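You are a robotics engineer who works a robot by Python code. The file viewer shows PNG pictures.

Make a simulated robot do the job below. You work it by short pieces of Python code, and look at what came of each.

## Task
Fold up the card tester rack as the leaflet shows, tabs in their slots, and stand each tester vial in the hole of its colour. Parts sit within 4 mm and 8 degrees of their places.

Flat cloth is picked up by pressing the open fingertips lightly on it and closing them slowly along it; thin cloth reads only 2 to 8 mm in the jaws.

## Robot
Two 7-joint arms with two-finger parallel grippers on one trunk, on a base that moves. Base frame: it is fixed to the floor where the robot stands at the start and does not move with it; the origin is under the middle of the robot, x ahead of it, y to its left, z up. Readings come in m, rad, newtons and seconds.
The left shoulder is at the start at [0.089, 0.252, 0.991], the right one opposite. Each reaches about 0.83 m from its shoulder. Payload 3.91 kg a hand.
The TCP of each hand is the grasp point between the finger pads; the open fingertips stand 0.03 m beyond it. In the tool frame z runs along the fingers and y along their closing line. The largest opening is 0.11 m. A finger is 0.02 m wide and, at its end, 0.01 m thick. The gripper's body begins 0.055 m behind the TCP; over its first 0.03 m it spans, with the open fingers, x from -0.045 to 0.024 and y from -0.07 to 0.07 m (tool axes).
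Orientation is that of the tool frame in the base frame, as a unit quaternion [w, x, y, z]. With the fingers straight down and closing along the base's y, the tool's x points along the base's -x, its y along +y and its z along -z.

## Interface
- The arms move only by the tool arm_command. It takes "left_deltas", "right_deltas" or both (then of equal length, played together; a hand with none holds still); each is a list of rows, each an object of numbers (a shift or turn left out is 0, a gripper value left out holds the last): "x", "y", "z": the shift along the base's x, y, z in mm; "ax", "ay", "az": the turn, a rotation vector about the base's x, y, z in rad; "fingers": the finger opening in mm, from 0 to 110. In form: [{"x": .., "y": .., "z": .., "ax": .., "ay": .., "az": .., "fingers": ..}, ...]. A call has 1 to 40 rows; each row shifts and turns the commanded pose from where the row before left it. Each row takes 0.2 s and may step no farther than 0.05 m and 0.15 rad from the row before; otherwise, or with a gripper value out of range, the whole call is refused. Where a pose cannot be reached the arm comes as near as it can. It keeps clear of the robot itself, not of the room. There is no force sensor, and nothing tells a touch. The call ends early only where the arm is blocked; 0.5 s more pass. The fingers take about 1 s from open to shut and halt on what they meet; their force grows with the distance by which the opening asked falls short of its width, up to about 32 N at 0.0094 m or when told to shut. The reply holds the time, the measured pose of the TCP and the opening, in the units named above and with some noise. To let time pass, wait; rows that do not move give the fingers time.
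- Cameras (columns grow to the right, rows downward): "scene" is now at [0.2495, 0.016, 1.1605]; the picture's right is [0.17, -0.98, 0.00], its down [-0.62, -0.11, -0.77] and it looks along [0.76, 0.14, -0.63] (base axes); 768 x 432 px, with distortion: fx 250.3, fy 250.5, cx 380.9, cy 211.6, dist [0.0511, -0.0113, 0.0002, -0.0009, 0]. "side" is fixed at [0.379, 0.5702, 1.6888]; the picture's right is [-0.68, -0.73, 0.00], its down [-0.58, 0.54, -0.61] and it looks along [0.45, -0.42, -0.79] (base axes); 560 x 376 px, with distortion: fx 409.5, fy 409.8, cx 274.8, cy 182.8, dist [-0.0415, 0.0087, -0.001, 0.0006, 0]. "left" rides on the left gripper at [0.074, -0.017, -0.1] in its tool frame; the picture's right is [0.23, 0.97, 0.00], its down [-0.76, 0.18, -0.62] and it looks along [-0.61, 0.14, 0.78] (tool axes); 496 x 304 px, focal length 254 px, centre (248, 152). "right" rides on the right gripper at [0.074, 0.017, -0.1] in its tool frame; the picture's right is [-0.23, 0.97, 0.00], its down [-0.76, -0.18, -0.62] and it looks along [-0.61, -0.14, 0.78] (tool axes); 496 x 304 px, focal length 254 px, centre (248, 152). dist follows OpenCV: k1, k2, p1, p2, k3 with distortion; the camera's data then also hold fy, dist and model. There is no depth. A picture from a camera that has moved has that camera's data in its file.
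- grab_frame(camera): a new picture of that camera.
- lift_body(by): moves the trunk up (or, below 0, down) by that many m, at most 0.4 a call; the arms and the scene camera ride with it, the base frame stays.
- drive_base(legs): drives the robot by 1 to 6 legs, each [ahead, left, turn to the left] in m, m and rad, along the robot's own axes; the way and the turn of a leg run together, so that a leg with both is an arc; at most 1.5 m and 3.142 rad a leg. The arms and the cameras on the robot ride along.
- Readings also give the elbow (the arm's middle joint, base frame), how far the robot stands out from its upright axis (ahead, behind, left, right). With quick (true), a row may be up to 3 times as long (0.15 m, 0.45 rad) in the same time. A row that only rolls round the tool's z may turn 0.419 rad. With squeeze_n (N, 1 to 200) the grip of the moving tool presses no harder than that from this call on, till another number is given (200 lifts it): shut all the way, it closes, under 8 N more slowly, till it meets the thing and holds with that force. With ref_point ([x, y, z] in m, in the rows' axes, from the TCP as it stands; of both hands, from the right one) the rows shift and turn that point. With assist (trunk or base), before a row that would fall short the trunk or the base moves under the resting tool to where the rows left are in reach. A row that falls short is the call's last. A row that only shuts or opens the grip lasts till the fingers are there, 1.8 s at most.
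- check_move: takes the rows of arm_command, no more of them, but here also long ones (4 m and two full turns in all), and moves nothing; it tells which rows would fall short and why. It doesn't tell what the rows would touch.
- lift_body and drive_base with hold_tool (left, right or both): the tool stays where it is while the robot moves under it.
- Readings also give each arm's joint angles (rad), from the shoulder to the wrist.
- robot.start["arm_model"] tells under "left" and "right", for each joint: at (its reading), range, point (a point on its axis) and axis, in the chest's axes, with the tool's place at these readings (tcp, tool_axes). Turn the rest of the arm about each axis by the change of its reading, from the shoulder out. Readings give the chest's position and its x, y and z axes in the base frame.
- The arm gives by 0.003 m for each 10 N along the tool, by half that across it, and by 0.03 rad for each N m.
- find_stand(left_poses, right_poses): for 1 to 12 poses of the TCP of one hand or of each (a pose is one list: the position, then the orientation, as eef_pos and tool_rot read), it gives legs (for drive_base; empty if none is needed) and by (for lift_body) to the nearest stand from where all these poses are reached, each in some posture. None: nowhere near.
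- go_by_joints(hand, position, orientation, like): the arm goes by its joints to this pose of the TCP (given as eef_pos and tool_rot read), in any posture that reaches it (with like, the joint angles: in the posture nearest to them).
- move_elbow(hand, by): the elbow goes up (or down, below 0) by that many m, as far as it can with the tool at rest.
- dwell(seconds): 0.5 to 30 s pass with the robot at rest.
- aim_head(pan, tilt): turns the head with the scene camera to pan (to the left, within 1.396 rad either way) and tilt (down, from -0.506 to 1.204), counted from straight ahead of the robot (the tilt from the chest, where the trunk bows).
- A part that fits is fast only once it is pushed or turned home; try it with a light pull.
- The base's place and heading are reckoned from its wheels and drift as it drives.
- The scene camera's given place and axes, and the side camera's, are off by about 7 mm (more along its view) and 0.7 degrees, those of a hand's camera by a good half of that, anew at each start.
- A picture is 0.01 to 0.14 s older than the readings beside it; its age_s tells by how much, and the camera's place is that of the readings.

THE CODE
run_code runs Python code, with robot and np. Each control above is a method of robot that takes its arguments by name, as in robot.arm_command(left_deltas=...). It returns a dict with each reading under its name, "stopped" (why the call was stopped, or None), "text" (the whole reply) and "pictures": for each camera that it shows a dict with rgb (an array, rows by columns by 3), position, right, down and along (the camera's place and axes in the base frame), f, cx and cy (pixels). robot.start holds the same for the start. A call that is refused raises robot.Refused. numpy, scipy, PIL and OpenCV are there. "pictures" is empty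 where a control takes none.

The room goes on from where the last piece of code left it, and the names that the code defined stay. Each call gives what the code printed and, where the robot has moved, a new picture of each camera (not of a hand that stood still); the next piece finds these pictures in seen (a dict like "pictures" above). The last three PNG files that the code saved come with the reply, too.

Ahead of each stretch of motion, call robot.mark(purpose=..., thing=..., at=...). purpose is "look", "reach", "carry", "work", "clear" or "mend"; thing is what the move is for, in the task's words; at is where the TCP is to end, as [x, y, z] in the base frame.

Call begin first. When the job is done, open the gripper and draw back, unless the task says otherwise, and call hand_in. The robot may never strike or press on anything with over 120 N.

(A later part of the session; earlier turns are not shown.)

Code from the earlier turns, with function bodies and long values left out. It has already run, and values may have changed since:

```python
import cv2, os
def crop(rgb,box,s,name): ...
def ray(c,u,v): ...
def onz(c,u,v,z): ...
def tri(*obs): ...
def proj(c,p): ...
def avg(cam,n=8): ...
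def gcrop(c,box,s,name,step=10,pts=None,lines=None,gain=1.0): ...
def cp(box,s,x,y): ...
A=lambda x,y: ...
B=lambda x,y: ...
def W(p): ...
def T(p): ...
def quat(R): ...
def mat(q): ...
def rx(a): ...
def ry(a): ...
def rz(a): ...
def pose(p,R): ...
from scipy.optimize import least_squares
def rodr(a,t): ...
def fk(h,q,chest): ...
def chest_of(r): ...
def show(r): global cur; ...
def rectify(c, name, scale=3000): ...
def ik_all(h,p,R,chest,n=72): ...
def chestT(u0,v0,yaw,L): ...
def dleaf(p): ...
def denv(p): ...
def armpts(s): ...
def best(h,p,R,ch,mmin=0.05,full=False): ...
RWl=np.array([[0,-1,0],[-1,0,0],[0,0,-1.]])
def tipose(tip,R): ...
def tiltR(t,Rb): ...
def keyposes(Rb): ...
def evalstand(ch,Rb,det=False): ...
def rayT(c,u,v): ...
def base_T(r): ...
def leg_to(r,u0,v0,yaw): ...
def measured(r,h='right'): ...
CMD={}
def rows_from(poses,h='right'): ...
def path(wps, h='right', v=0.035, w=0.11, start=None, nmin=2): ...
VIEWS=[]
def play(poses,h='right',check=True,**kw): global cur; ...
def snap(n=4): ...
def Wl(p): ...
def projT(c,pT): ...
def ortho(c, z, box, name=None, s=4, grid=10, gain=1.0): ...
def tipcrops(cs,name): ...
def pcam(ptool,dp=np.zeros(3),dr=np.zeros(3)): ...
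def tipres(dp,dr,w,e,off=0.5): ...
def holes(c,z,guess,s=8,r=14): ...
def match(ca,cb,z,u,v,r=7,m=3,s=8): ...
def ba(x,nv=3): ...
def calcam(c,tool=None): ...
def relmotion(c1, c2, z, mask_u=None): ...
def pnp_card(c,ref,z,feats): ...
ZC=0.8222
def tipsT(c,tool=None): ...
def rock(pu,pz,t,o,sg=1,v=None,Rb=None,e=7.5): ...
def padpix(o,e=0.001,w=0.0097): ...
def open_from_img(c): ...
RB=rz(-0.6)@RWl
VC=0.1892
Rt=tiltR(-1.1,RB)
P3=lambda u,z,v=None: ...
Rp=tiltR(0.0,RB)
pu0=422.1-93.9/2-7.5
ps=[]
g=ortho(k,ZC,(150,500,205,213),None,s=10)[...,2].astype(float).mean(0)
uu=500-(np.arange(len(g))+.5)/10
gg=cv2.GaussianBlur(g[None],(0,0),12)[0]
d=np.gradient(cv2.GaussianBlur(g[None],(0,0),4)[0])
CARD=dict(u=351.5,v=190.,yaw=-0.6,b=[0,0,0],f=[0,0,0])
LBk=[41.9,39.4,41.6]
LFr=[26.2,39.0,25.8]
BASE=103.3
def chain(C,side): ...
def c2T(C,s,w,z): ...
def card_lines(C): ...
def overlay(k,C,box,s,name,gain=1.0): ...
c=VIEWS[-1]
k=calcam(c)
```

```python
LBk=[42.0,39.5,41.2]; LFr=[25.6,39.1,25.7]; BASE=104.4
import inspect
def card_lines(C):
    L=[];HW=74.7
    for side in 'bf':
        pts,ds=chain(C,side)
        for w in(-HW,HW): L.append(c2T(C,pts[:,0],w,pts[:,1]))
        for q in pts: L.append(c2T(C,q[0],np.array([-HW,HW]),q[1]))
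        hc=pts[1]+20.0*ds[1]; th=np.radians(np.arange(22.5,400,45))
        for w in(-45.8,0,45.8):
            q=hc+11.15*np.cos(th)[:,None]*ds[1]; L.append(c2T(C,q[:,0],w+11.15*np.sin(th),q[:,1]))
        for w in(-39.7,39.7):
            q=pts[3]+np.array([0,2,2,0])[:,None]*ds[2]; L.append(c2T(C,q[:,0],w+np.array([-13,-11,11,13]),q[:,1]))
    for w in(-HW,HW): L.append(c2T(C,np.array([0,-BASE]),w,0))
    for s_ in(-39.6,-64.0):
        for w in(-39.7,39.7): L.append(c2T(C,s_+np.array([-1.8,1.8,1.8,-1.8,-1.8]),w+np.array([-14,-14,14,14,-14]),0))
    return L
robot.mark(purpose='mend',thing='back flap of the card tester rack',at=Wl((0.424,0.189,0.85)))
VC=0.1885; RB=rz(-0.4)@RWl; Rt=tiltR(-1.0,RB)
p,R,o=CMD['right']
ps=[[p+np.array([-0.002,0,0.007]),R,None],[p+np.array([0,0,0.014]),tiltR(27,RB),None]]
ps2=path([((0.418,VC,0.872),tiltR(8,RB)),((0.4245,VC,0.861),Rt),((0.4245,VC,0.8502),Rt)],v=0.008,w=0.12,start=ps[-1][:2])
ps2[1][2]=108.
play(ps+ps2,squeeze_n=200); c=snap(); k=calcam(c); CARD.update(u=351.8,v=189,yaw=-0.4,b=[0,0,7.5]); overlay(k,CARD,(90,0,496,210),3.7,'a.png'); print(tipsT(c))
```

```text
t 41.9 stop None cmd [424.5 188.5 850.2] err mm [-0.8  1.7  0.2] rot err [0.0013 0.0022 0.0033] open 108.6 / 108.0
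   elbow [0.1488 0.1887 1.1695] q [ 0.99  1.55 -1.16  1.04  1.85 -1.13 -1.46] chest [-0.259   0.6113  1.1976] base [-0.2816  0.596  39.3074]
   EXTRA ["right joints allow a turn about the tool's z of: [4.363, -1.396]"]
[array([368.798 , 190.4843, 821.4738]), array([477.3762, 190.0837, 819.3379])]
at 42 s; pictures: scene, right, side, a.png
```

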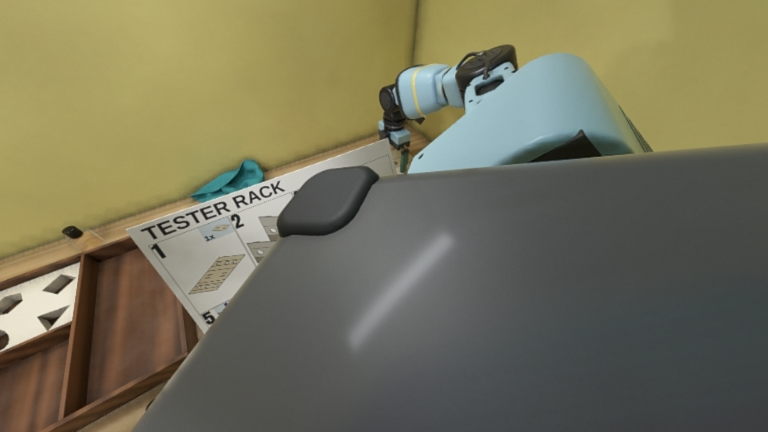

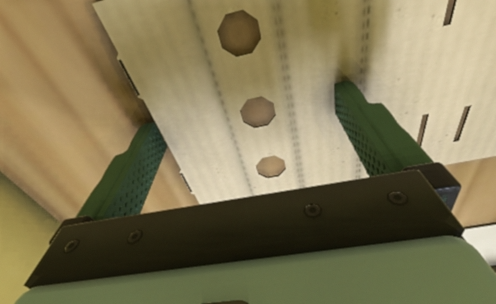

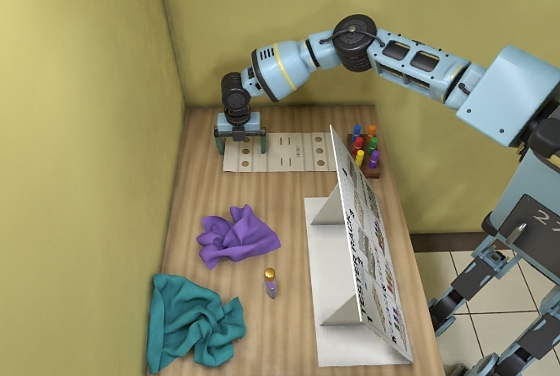

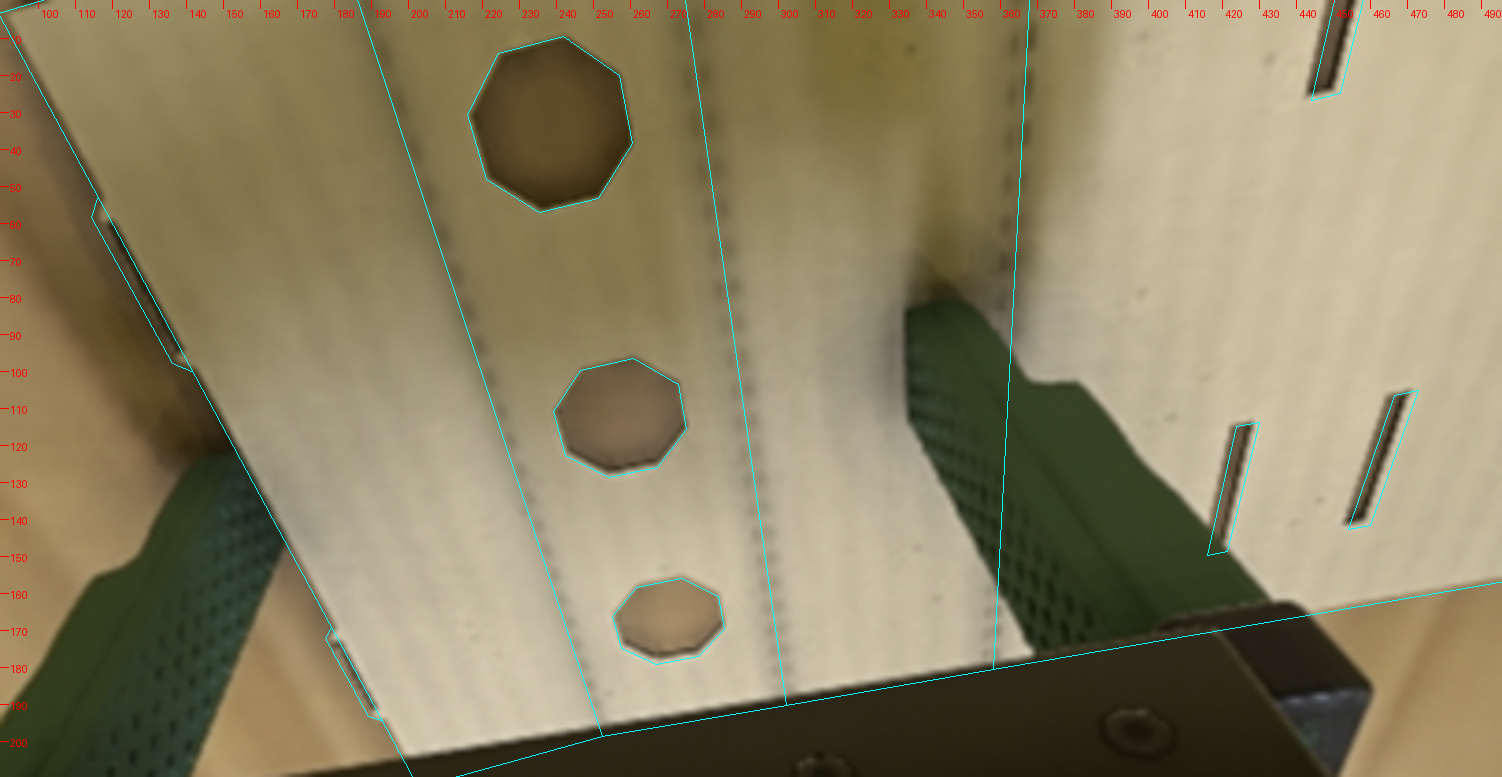

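```python
robot.mark(purpose='work',thing='fold the back flap of the card tester rack',at=Wl((0.385,0.1885,0.863)))
pu0=424.5-0.5-108/2-7.5
fs=[104.5,101,97.5,94,90.5,87,83.5,80,76.5,73,69.5,66,66]
tt=[-0.3,5.5,10,13,15.6,17.9,19.9,21.7,23.3,24.6,25.8,26.6,27]
ps=[]
for i,t in enumerate(tt):
    o=fs[min(i+1,len(fs)-1)]+1.0; sl=1.5+0.45*i
    p,R=rock(pu0+sl,818.8,t,o); ps.append([p,R,fs[i]])
play(ps,squeeze_n=14); c=snap(); k=calcam(c); CARD.update(b=[0,0,90]); overlay(k,CARD,(90,0,496,210),3.7,'a.png'); gcrop(avg('side',4),(190,90,350,190),8,'b.png')
```

```text
t 44.8 stop None cmd [392.3 188.3 864.1] err mm [-1.8  0.7  4.2] rot err [-0.0006  0.0049 -0.0022] open 65.4 / 66
   elbow [0.0983 0.1612 1.2624] q [ 0.81  1.89 -1.36  1.63  1.48 -0.29 -0.85] chest [-0.2589  0.6127  1.1962] base [-0.2816  0.596  39.3074]
   EXTRA ["right joints allow a turn about the tool's z of: [3.84, -6.283]"]
at 45 s; pictures: scene, right, side, a.png, b.png
```

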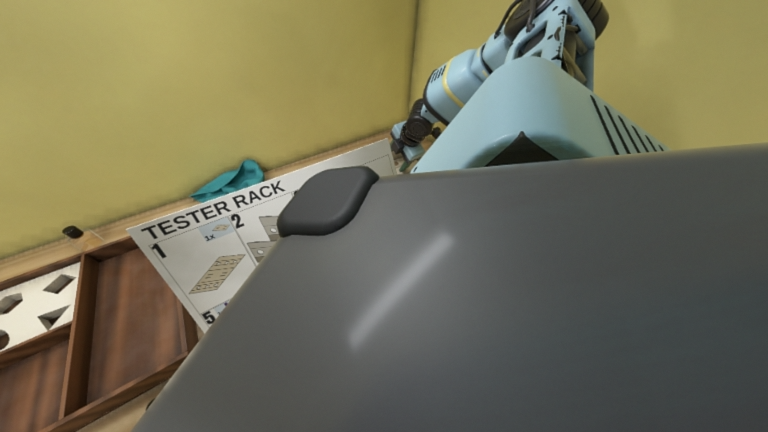

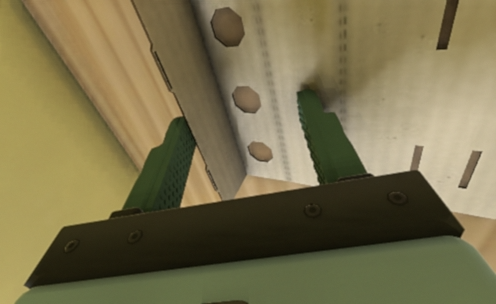

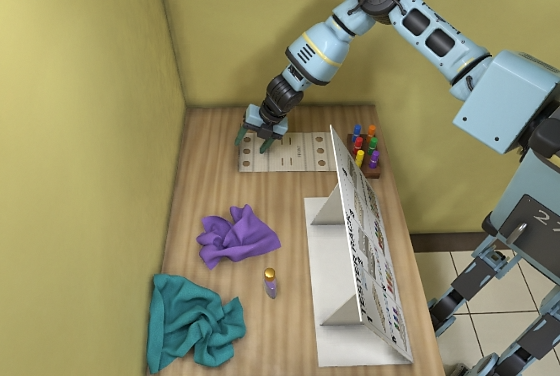

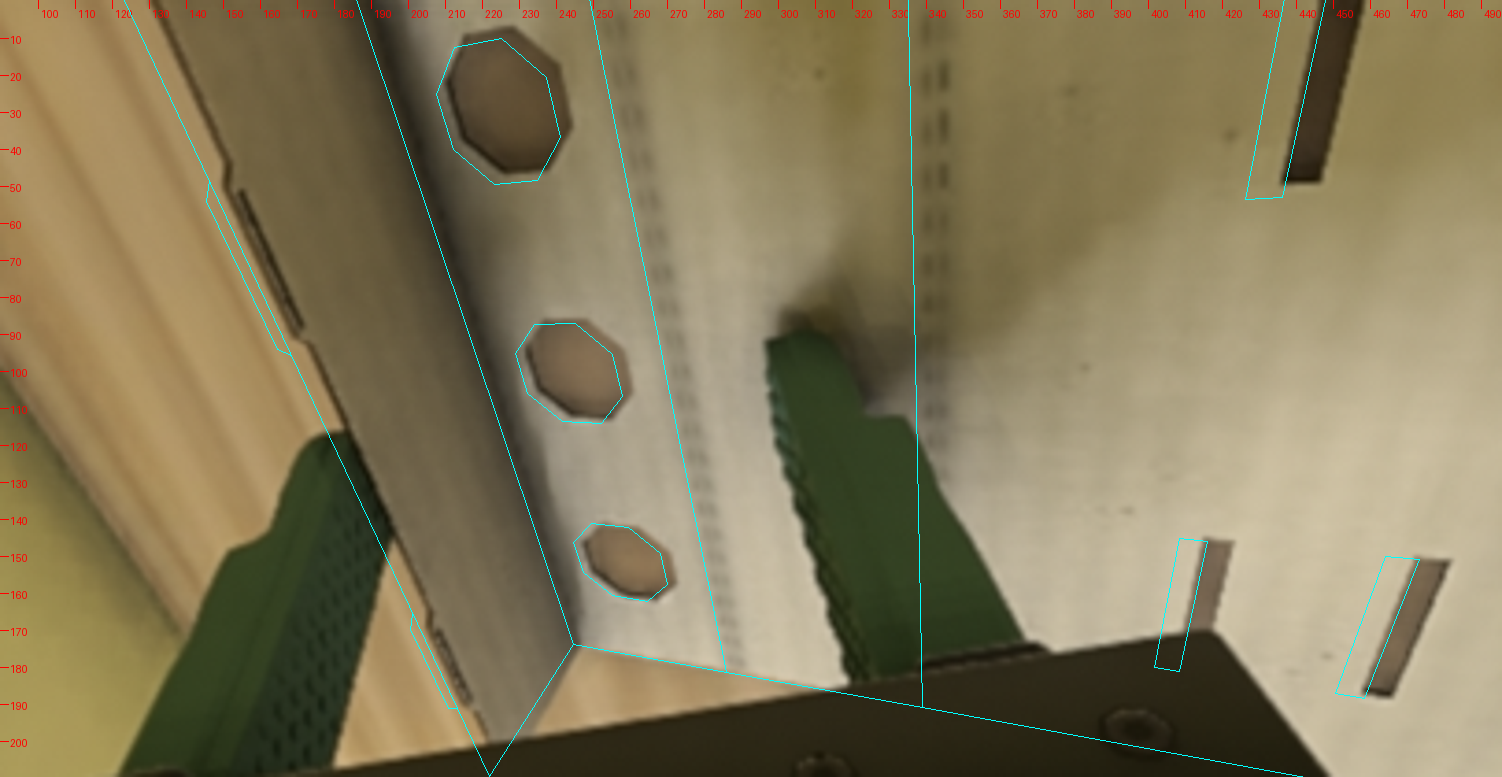

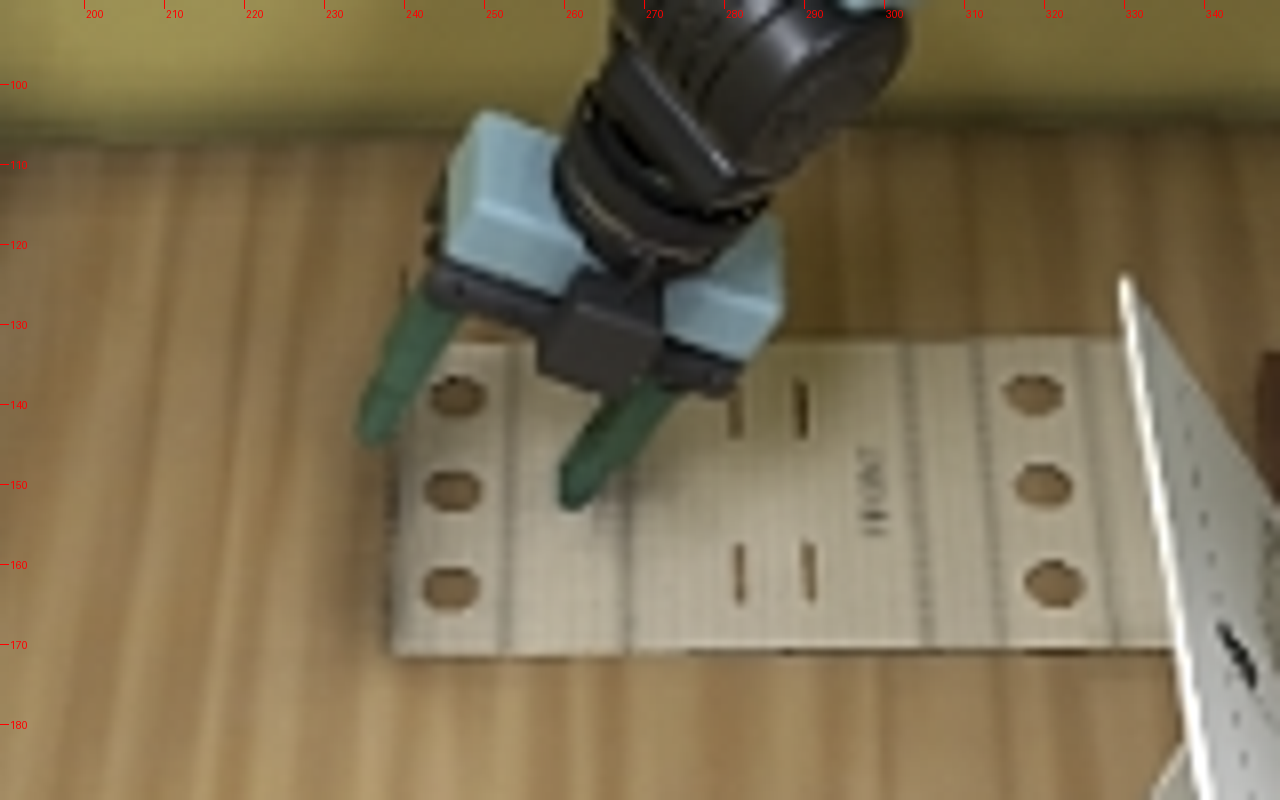

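```python
pu1=pu0+1.5+0.45*12
ps=[]
for f,o in [(61.5,58),(57,54),(53,53),(53,53)]:
    p,R=rock(pu1+1,819.2,27,o); ps.append([p,R,f])
play(ps,squeeze_n=14); c1=snap()
# let go: lift the holding finger, then open
p,R,o=CMD['right']
ps=[[p+np.array([-0.001,0,0.006]),R,None],[p+np.array([0.0,0,0.011]),R,None],[p+np.array([0.003,0,0.014]),tiltR(22,RB),80.],[p+np.array([0.003,0,0.014]),tiltR(17,RB),None]]
play(ps,squeeze_n=200); c2=snap()
CARD.update(u=349.5,v=188,b=[0,0,115]); overlay(calcam(c1),CARD,(90,0,496,210),3.7,'a.png')
CARD.update(b=[0,0,95]); overlay(calcam(c2),CARD,(90,0,496,210),3.7,'b.png')
```

```text
t 45.9 stop None cmd [387.1 188.4 861.4] err mm [-0.2  1.7  3.1] rot err [-0.0009  0.0001 -0.003 ] open 52.4 / 53
   elbow [0.0974 0.1605 1.2653] q [ 0.8   1.9  -1.36  1.65  1.42 -0.27 -0.79] chest [-0.2586  0.6125  1.1962] base [-0.2816  0.596  39.3074]
   EXTRA ["right joints allow a turn about the tool's z of: [3.84, -5.76]"]
t 47.2 stop None cmd [390.1 188.4 875.4] err mm [-0.6  1.8  0.9] rot err [ 0.0002  0.0014 -0.0026] open 80.1 / 80.0
   elbow [0.1015 0.1583 1.2582] q [ 0.85  1.87 -1.28  1.54  1.82 -0.55 -1.2 ] chest [-0.2584  0.612   1.1972] base [-0.2816  0.596  39.3074]
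   EXTRA ["right joints allow a turn about the tool's z of: [4.887, -1.745]"]
at 47 s; pictures: scene, right, side, a.png, b.png
```

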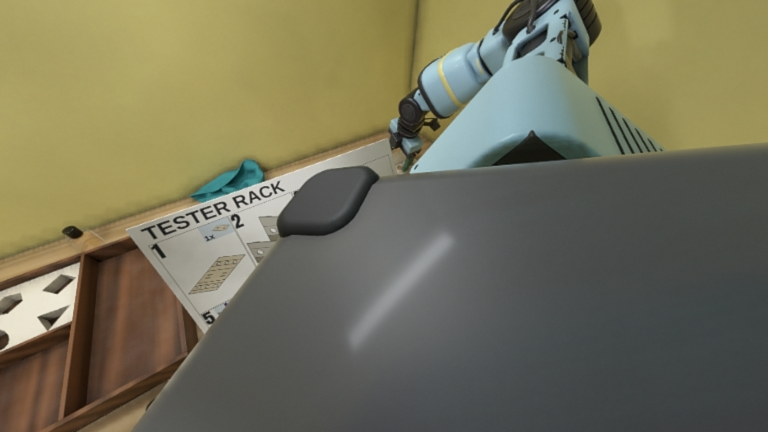

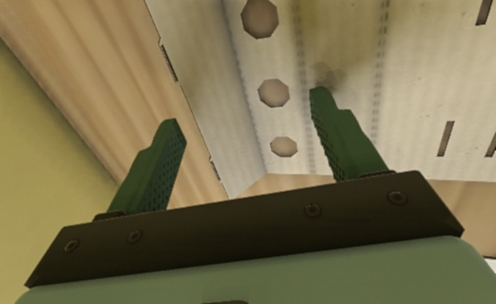

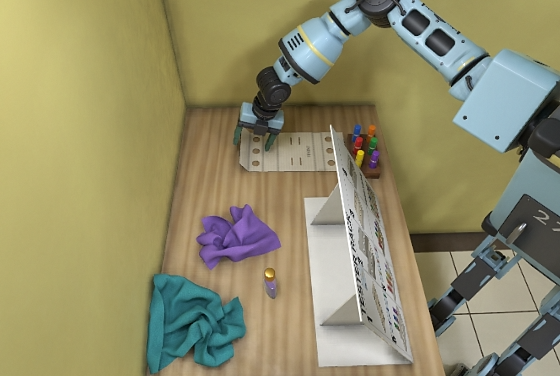

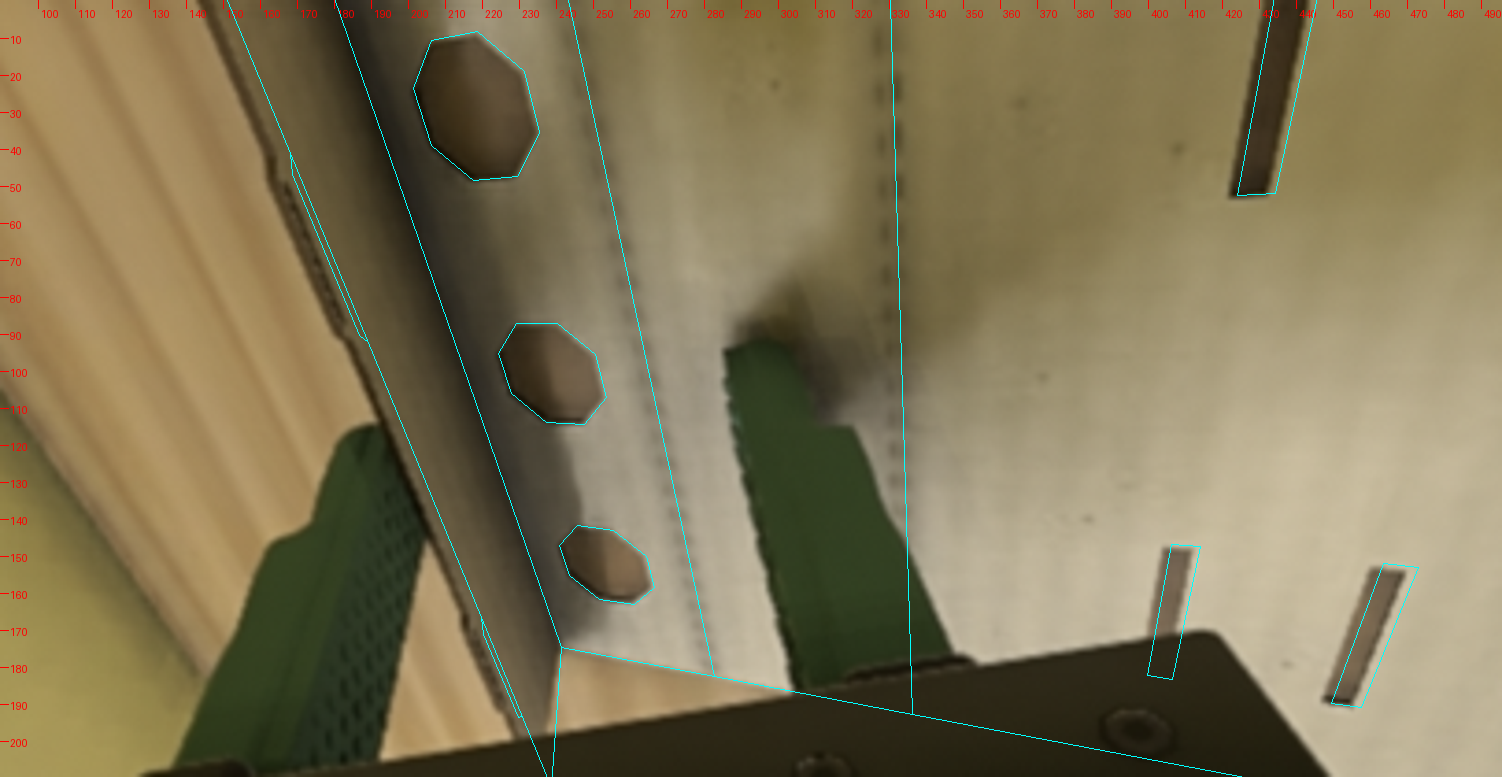

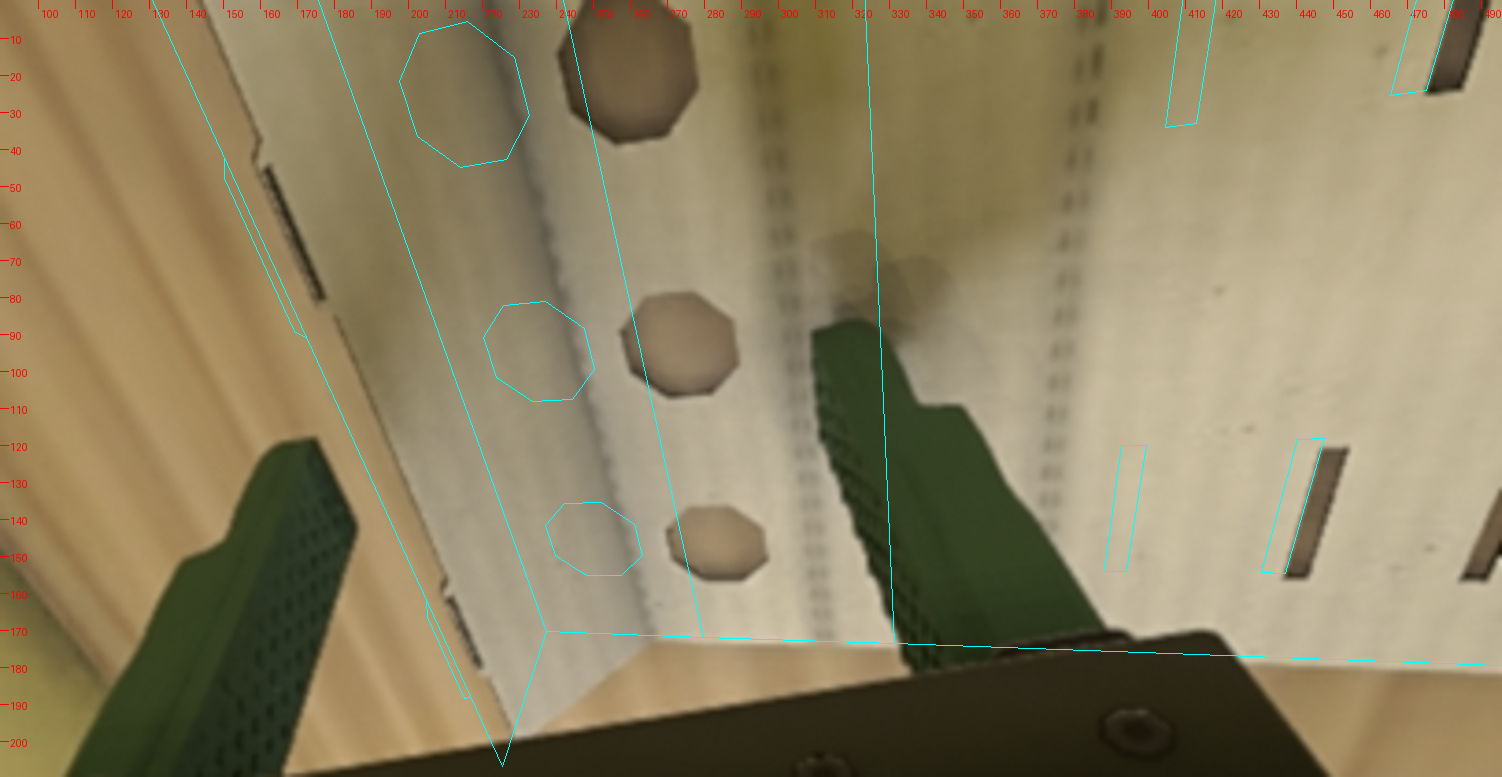

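```python
def feat(C,name):
    # name: (side,kind,index): hole i / tab corner / panel corner / slot end
    side,kind,w=name
    pts,ds=chain(C,side)
    if kind=='hole': q=pts[1]+20*ds[1]
    elif kind=='slot': q=np.array([-39.6 if side=='b' else -64.0,0])
    elif kind=='tab': q=pts[3]+1.0*ds[2]
    else: q=pts[kind]
    return c2T(C,q[0],w,q[1])
def fitcard(C,obs,free,prior=0.0):
    # obs: (cam,name,(col,row)); free: list of 'u','v','yaw','b0'..
    def get(C,k): return C[k[0]][int(k[1])] if k[-1].isdigit() else C.get(k,ZC*1000 if k=='z' else 0)*(1000 if k=='z' and 'z' in C else 1)
    def mk(x):
        D={k:(list(v) if isinstance(v,list) else v) for k,v in C.items()}
        for k,v in zip(free,x):
            if k[-1].isdigit(): D[k[0]][int(k[1])]=float(v)
            else: D[k]=float(v)/(1000 if k=='z' else 1)
        return D
    x0=np.array([get(C,k) for k in free],float)
    f=lambda x:np.concatenate([projT(k,feat(mk(x),n))[0]-np.array(px) for k,n,px in obs]+[(x-x0)*prior])
    s=least_squares(f,x0); print('fit',dict(zip(free,np.round(s.x,1))),'res',np.round(s.fun[:2*len(obs)],1)); return mk(s.x)
X=lambda x,y:cp((90,0),3.7,x,y)
k=calcam(c2)
obs=[(k,('b','hole',0),X(680,344)),(k,('b','hole',45.8),X(717,543)),(k,('b','slot',25.7),X(1335,449)),(k,('b','slot',53.7),X(1296,578)),(k,('b','slot',-25.7),X(1443,93)),
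 (k,('b','tab',-49.7),X(267,166)),(k,('b','tab',-29.7),X(323,301)),(k,('b','tab',29.7),X(451,597)),(k,('b','tab',49.7),X(482,668)),(k,('b',2,74.7),X(655,640))]
CARD.update(u=323); CARD=fitcard(CARD,obs,['u','v','yaw','b1','b2']); overlay(k,CARD,(90,0,496,210),3.7,'a.png')
D2=avg('side',6); gcrop(D2,(200,95,400,210),7,'b.png')
```

```text
fit {'u': np.float64(321.6), 'v': np.float64(188.9), 'yaw': np.float64(-0.7), 'b1': np.float64(0.6), 'b2': np.float64(56.6)} res [ 0.4  0.2  0.2 -0.3  0.3 -1.5 -0.4 -0.2  0.2  0.8 -0.1  0.2  0.4  0.4 -0.3 -0.3 -0.2  0.3 -0.4 -0.7]
at 47 s; pictures: a.png, b.png
```

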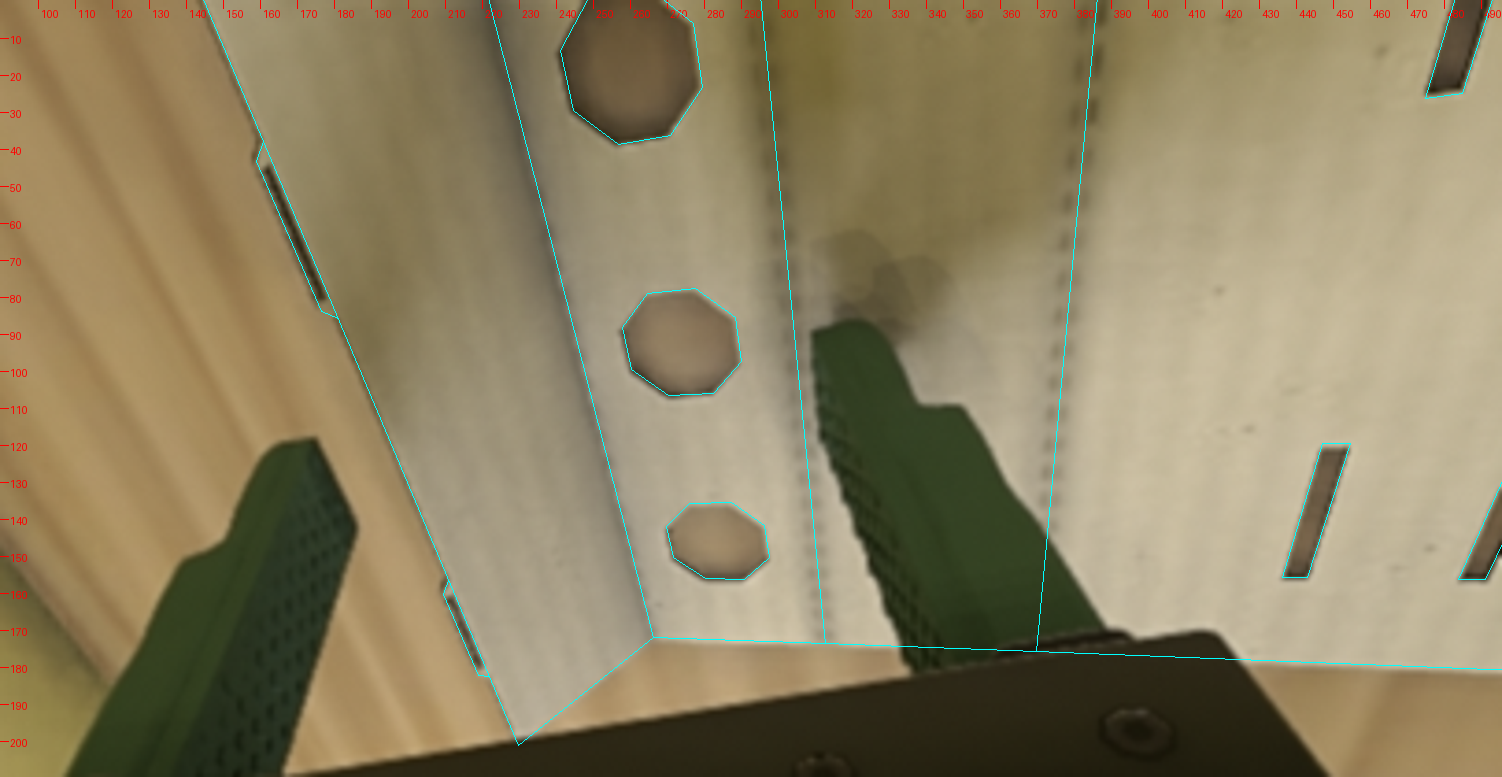

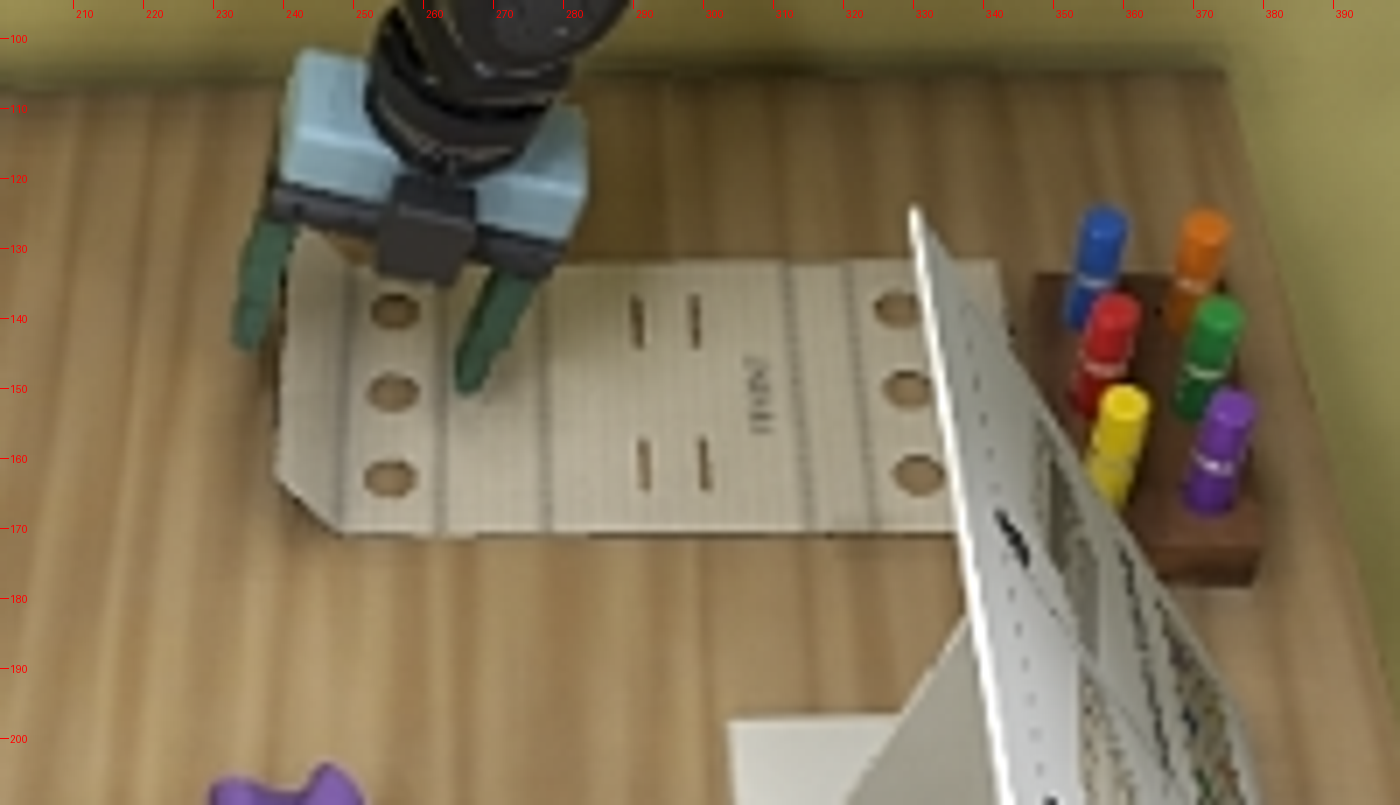

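```python
robot.mark(purpose='work',thing='fold the back flap of the card tester rack',at=Wl((0.39,0.188,0.856)))
def stroke(seq,sg=1,lead=1,**kw):
    # seq rows: (pivot u, pivot z, tilt, opening); the fingers' orders run 'lead' rows behind the poses
    ps=[];last=CMD['right'][2]
    for i,(pu,pz,t,o) in enumerate(seq):
        p,R=rock(pu,pz,t,o,sg,**kw); f=seq[max(i-lead,0)][3] if i>=lead else None
        if f is not None and abs(f-last)<3.05: f=None
        if f is not None: last=f
        ps.append([p,R,f])
    for j in range(lead):
        f=seq[len(seq)-lead+j][3]
        if abs(f-last)>=3.05: ps.append([p+np.array([0,0,1e-4*(j+1)]),R,f]); last=f
    return ps
seq=[(345,833,16,91),(338,828,15,91),(337.5,821,15,91),(338,819.2,15,91),(343,819.2,15,91),(353,819.2,15,91),(364,819.2,15,91),(372,819.2,15,91),(376,819,15,88),
     (376,819,17,81),(376,819,19,73),(376,819,21,65),(376,819,22,57)]
play(stroke(seq),squeeze_n=20); c=snap(); k=calcam(c); CARD.update(u=359,b=[0,0,108]); overlay(k,CARD,(90,0,496,210),3.7,'a.png'); print(tipsT(c))
```

```text
t 50.3 stop None cmd [398.1 188.3 860.4] err mm [-1.1  2.1  3.5] rot err [-0.001   0.0031  0.0024] open 57.0 / 57
   elbow [0.1036 0.1613 1.2523] q [ 0.82  1.85 -1.31  1.55  1.72 -0.42 -1.11] chest [-0.2596  0.612   1.1965] base [-0.2816  0.596  39.3074]
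   EXTRA ["right joints allow a turn about the tool's z of: [4.887, -1.92]"]
[array([381.7326, 190.4864, 825.4547]), array([434.6465, 190.2639, 846.646 ])]
at 50 s; pictures: scene, right, side, a.png
```

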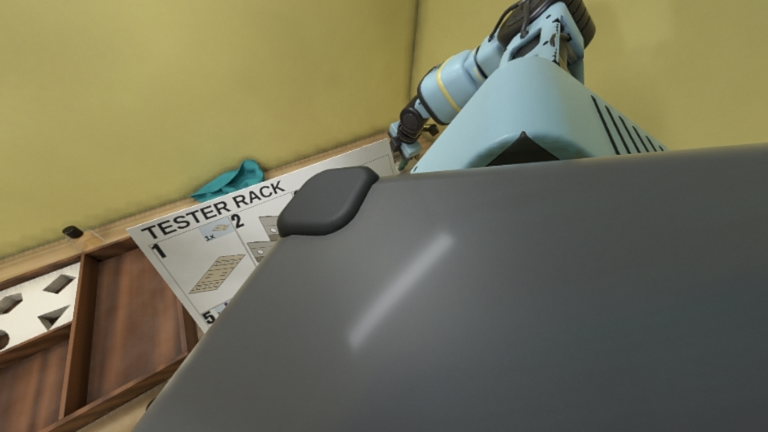

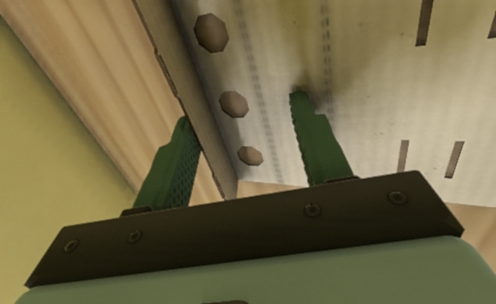

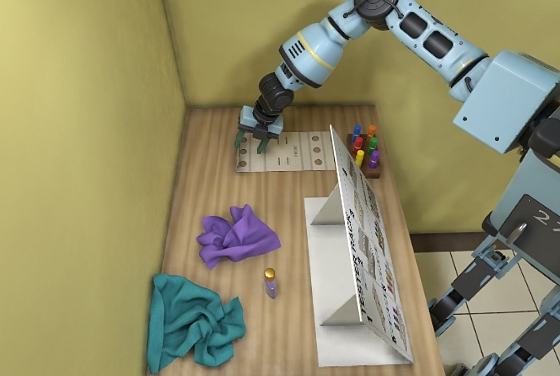

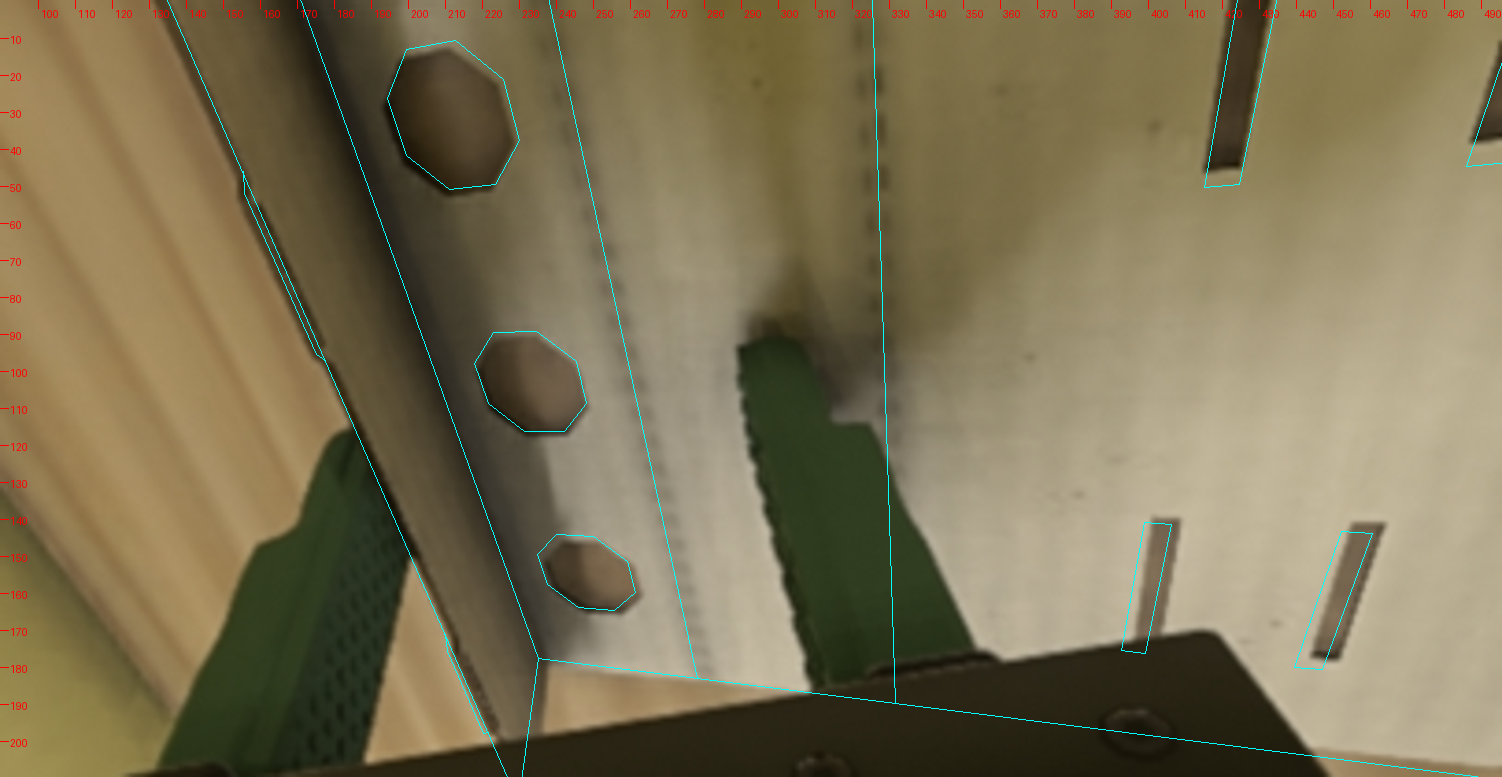

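```python
seq=[(376,819,22.4,53),(376,819,22.3,49),(376,818.8,20.7,43.6),(376,818.6,17.6,39.2),(376,818.6,17.4,39.2)]
play(stroke(seq),squeeze_n=20); c1=snap(); CARD.update(u=358.5,yaw=0.5,b=[0,0,150]); overlay(calcam(c1),CARD,(90,0,496,210),3.7,'a.png'); print(tipsT(c1))
seq=[(376,819.5,18,47),(376,819.8,18,57),(376,820,17,67),(376,820,16,77),(376,820,16,77)]
play(stroke(seq),squeeze_n=200); c2=snap(); CARD.update(b=[0,0,90]); overlay(calcam(c2),CARD,(90,0,496,210),3.7,'b.png'); print(tipsT(c2))
```

```text
t 51.6 stop None cmd [392.9 188.4 855.3] err mm [0.9 1.7 4.8] rot err [ 0.0044 -0.0039 -0.0008] open 39.2 / 39.2
   elbow [0.1088 0.1579 1.2445] q [ 0.83  1.83 -1.3   1.51  1.81 -0.51 -1.2 ] chest [-0.2593  0.612   1.1966] base [-0.2816  0.596  39.3074]
   EXTRA ["right joints allow a turn about the tool's z of: [4.887, -1.745]"]
[array([384.154 , 190.3503, 825.5748]), array([421.5133, 190.008 , 837.4408])]
t 52.8 stop None cmd [411.9 188.2 861.5] err mm [-1.3  1.7  2.2] rot err [0.0004 0.005  0.0007] open 77.0 / 77
   elbow [0.1147 0.1633 1.2316] q [ 0.86  1.78 -1.25  1.42  1.84 -0.62 -1.26] chest [-0.2596  0.612   1.1966] base [-0.2816  0.596  39.3074]
   EXTRA ["right joints allow a turn about the tool's z of: [4.887, -1.745]"]
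[array([381.6744, 190.1021, 824.3932]), array([455.7944, 189.6314, 845.2498])]
at 53 s; pictures: scene, right, side, a.png, b.png
```

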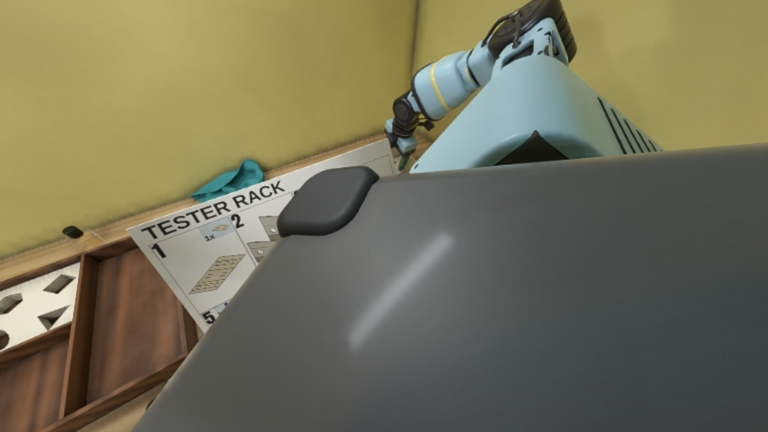

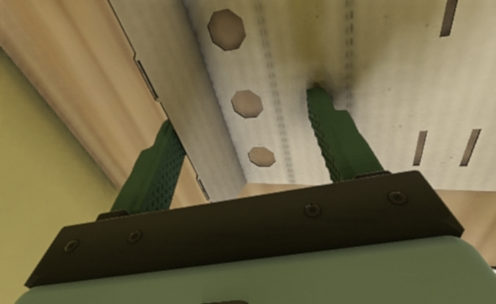

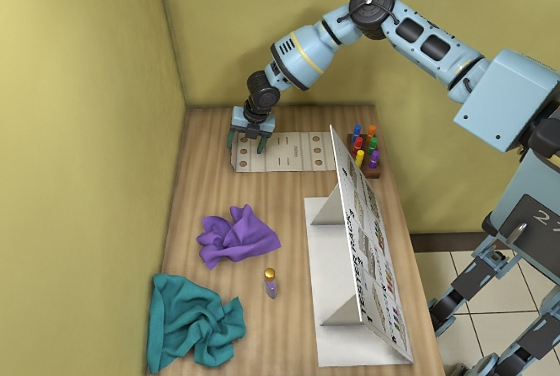

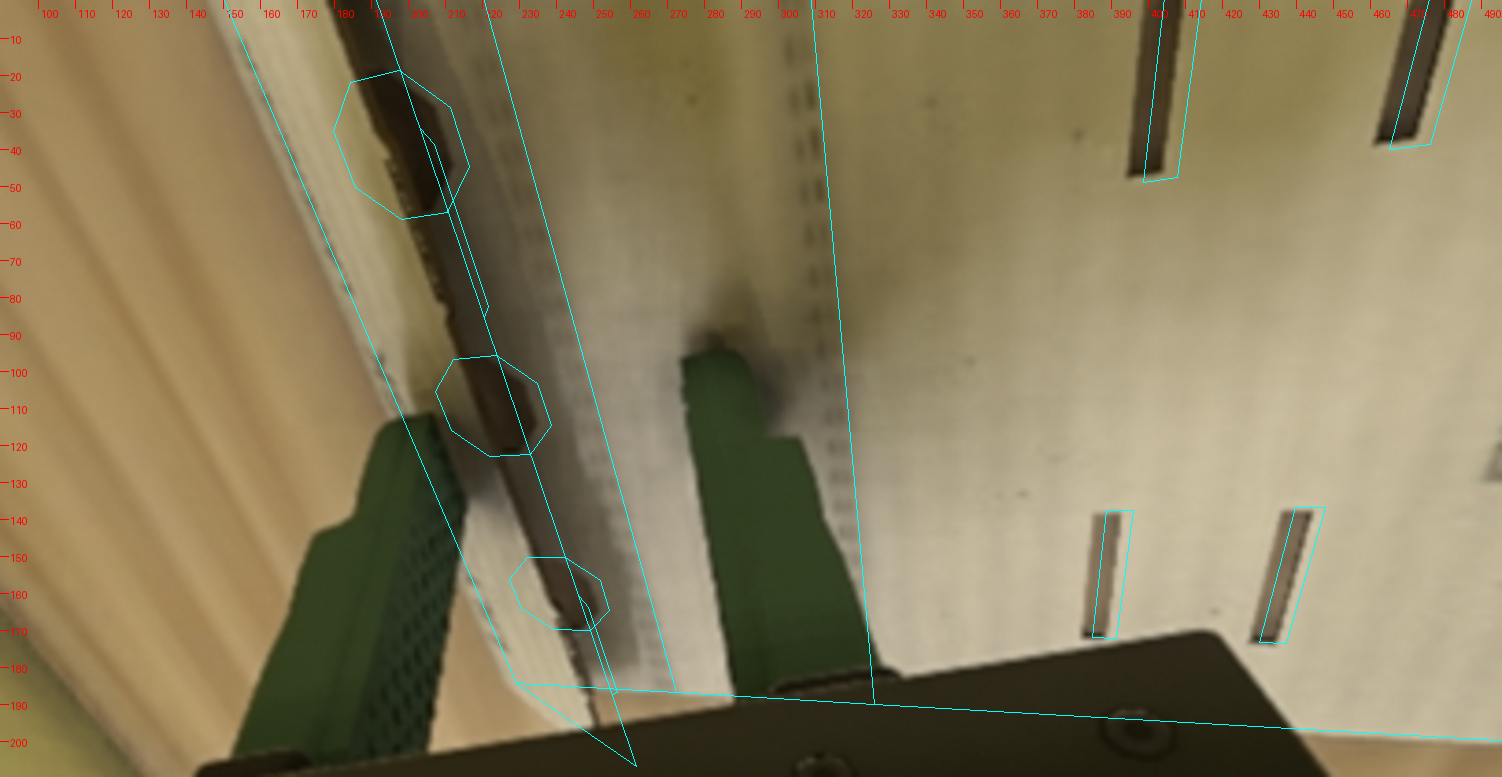

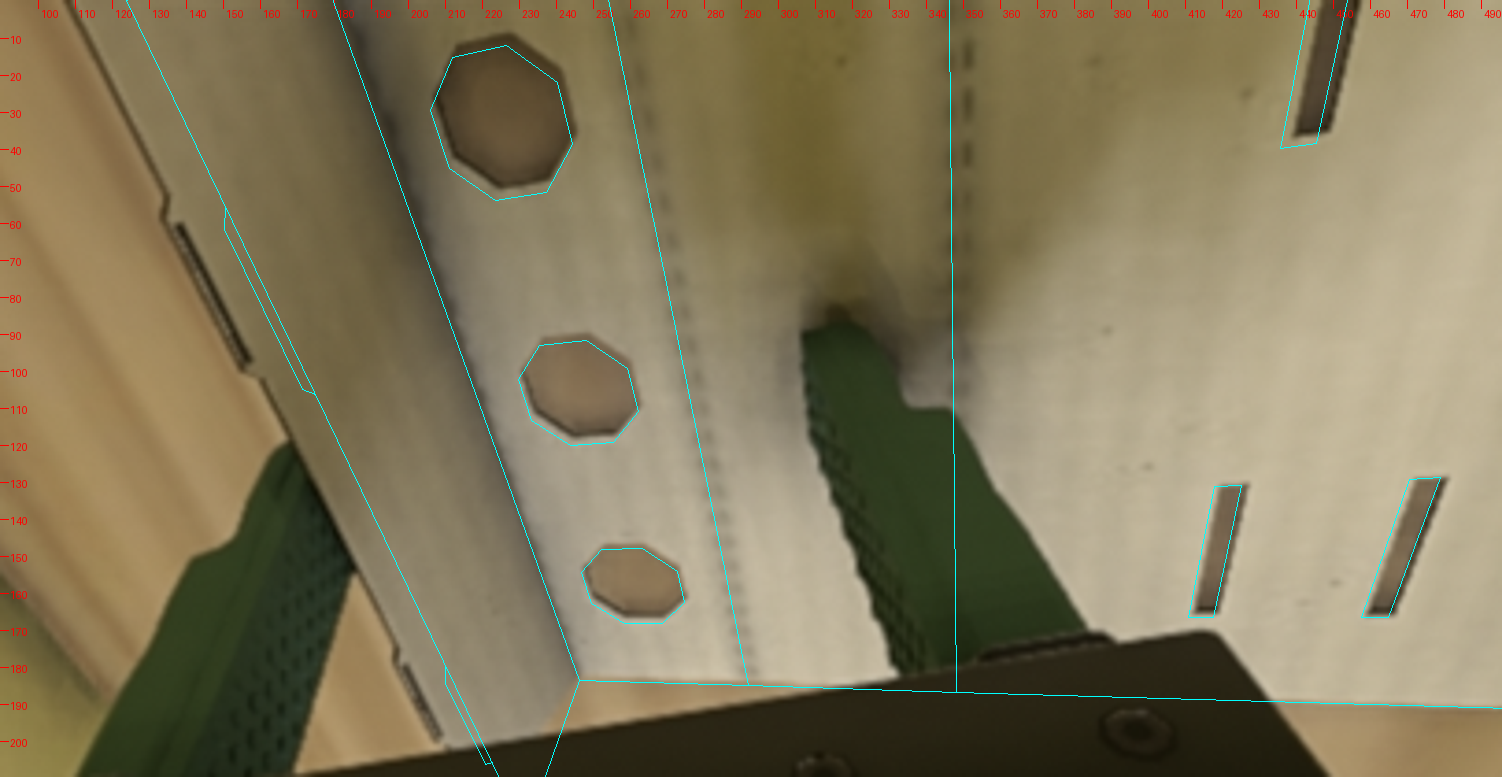

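```python
k=calcam(c2)
obs=[(k,('b','hole',0),X(582,386)),(k,('b','hole',-45.8),X(506,113)),(k,('b','hole',45.8),X(635,582)),(k,('b','slot',25.7),X(1232,485)),(k,('b','slot',53.7),X(1205,614)),(k,('b','slot',-25.7),X(1312,134)),
 (k,('b','tab',-49.7),X(178,224)),(k,('b','tab',-29.7),X(249,362)),(k,('b','tab',29.7),X(406,665)),(k,('b','tab',49.7),X(441,741))]
CARD=fitcard(CARD,obs,['u','v','yaw','b1','b2'])
k1=calcam(c1)
obs=[(k1,('b','slot',25.7),X(1107,513)),(k1,('b','slot',53.7),X(1094,638)),(k1,('b','slot',-25.7),X(1146,176)),(k1,('f','slot',-25.7),X(1395,142)),(k1,('f','slot',25.7),X(1298,511)),
 (k1,('b','tab',-49.7),X(391,163)),(k1,('b','tab',-29.7),X(446,297)),(k1,('b','tab',29.7),X(542,590))]
C1=fitcard(dict(CARD,b=[0,0,140]),obs,['u','v','yaw','b2'])
```

```text
fit {'u': np.float64(357.6), 'v': np.float64(187.7), 'yaw': np.float64(0.0), 'b1': np.float64(-1.1), 'b2': np.float64(77.5)} res [-0.3 -0.1  0.1 -0.  -0.3 -0.4  0.7 -1.   0.  -0.2 -0.2  0.8  0.1 -0.4  0.5  0.9 -0.7  0.2  0.  -0.4]
fit {'u': np.float64(360.3), 'v': np.float64(187.6), 'yaw': np.float64(-0.3), 'b2': np.float64(144.2)} res [-0.6 -1.6 -1.6 -1.   0.6 -0.1  0.1  1.  -1.3 -1.5  0.2 -3.4 -0.5  0.9  3.2  6.7]
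at 53 s; pictures: none, as the robot has not moved
```

```python
VC=0.1865; RB=RWl.copy()
robot.mark(purpose='reach',thing='back flap of the card tester rack',at=Wl((0.40,0.1865,0.85)))
seq=[(376,820.5,15,86),(375,827,13,86),(367,833,9,97),(352,833,4,110),(341,830,0.5,110),(338,825,-1,110),(337.5,820.8,-1,110)]
play(stroke(seq),squeeze_n=200); c=snap(); k=calcam(c); CARD.update(b=[0,0,75]); overlay(k,CARD,(90,0,496,210),3.7,'a.png'); print(tipsT(c))
```

```text
t 54.4 stop None cmd [400.5 186.5 849.7] err mm [-0.6  1.8  1.2] rot err [0.0019 0.0003 0.0026] open 109.8 / 110
   elbow [0.1348 0.1771 1.1934] q [ 0.88  1.64 -1.14  1.18  1.91 -1.04 -1.43] chest [-0.2589  0.6109  1.1971] base [-0.2816  0.596  39.3074]
   EXTRA ["right joints allow a turn about the tool's z of: [4.363, -1.571]"]
[array([344.5078, 188.2449, 821.8815]), array([454.29  , 188.5345, 819.9281])]
at 54 s; pictures: scene, right, side, a.png
```

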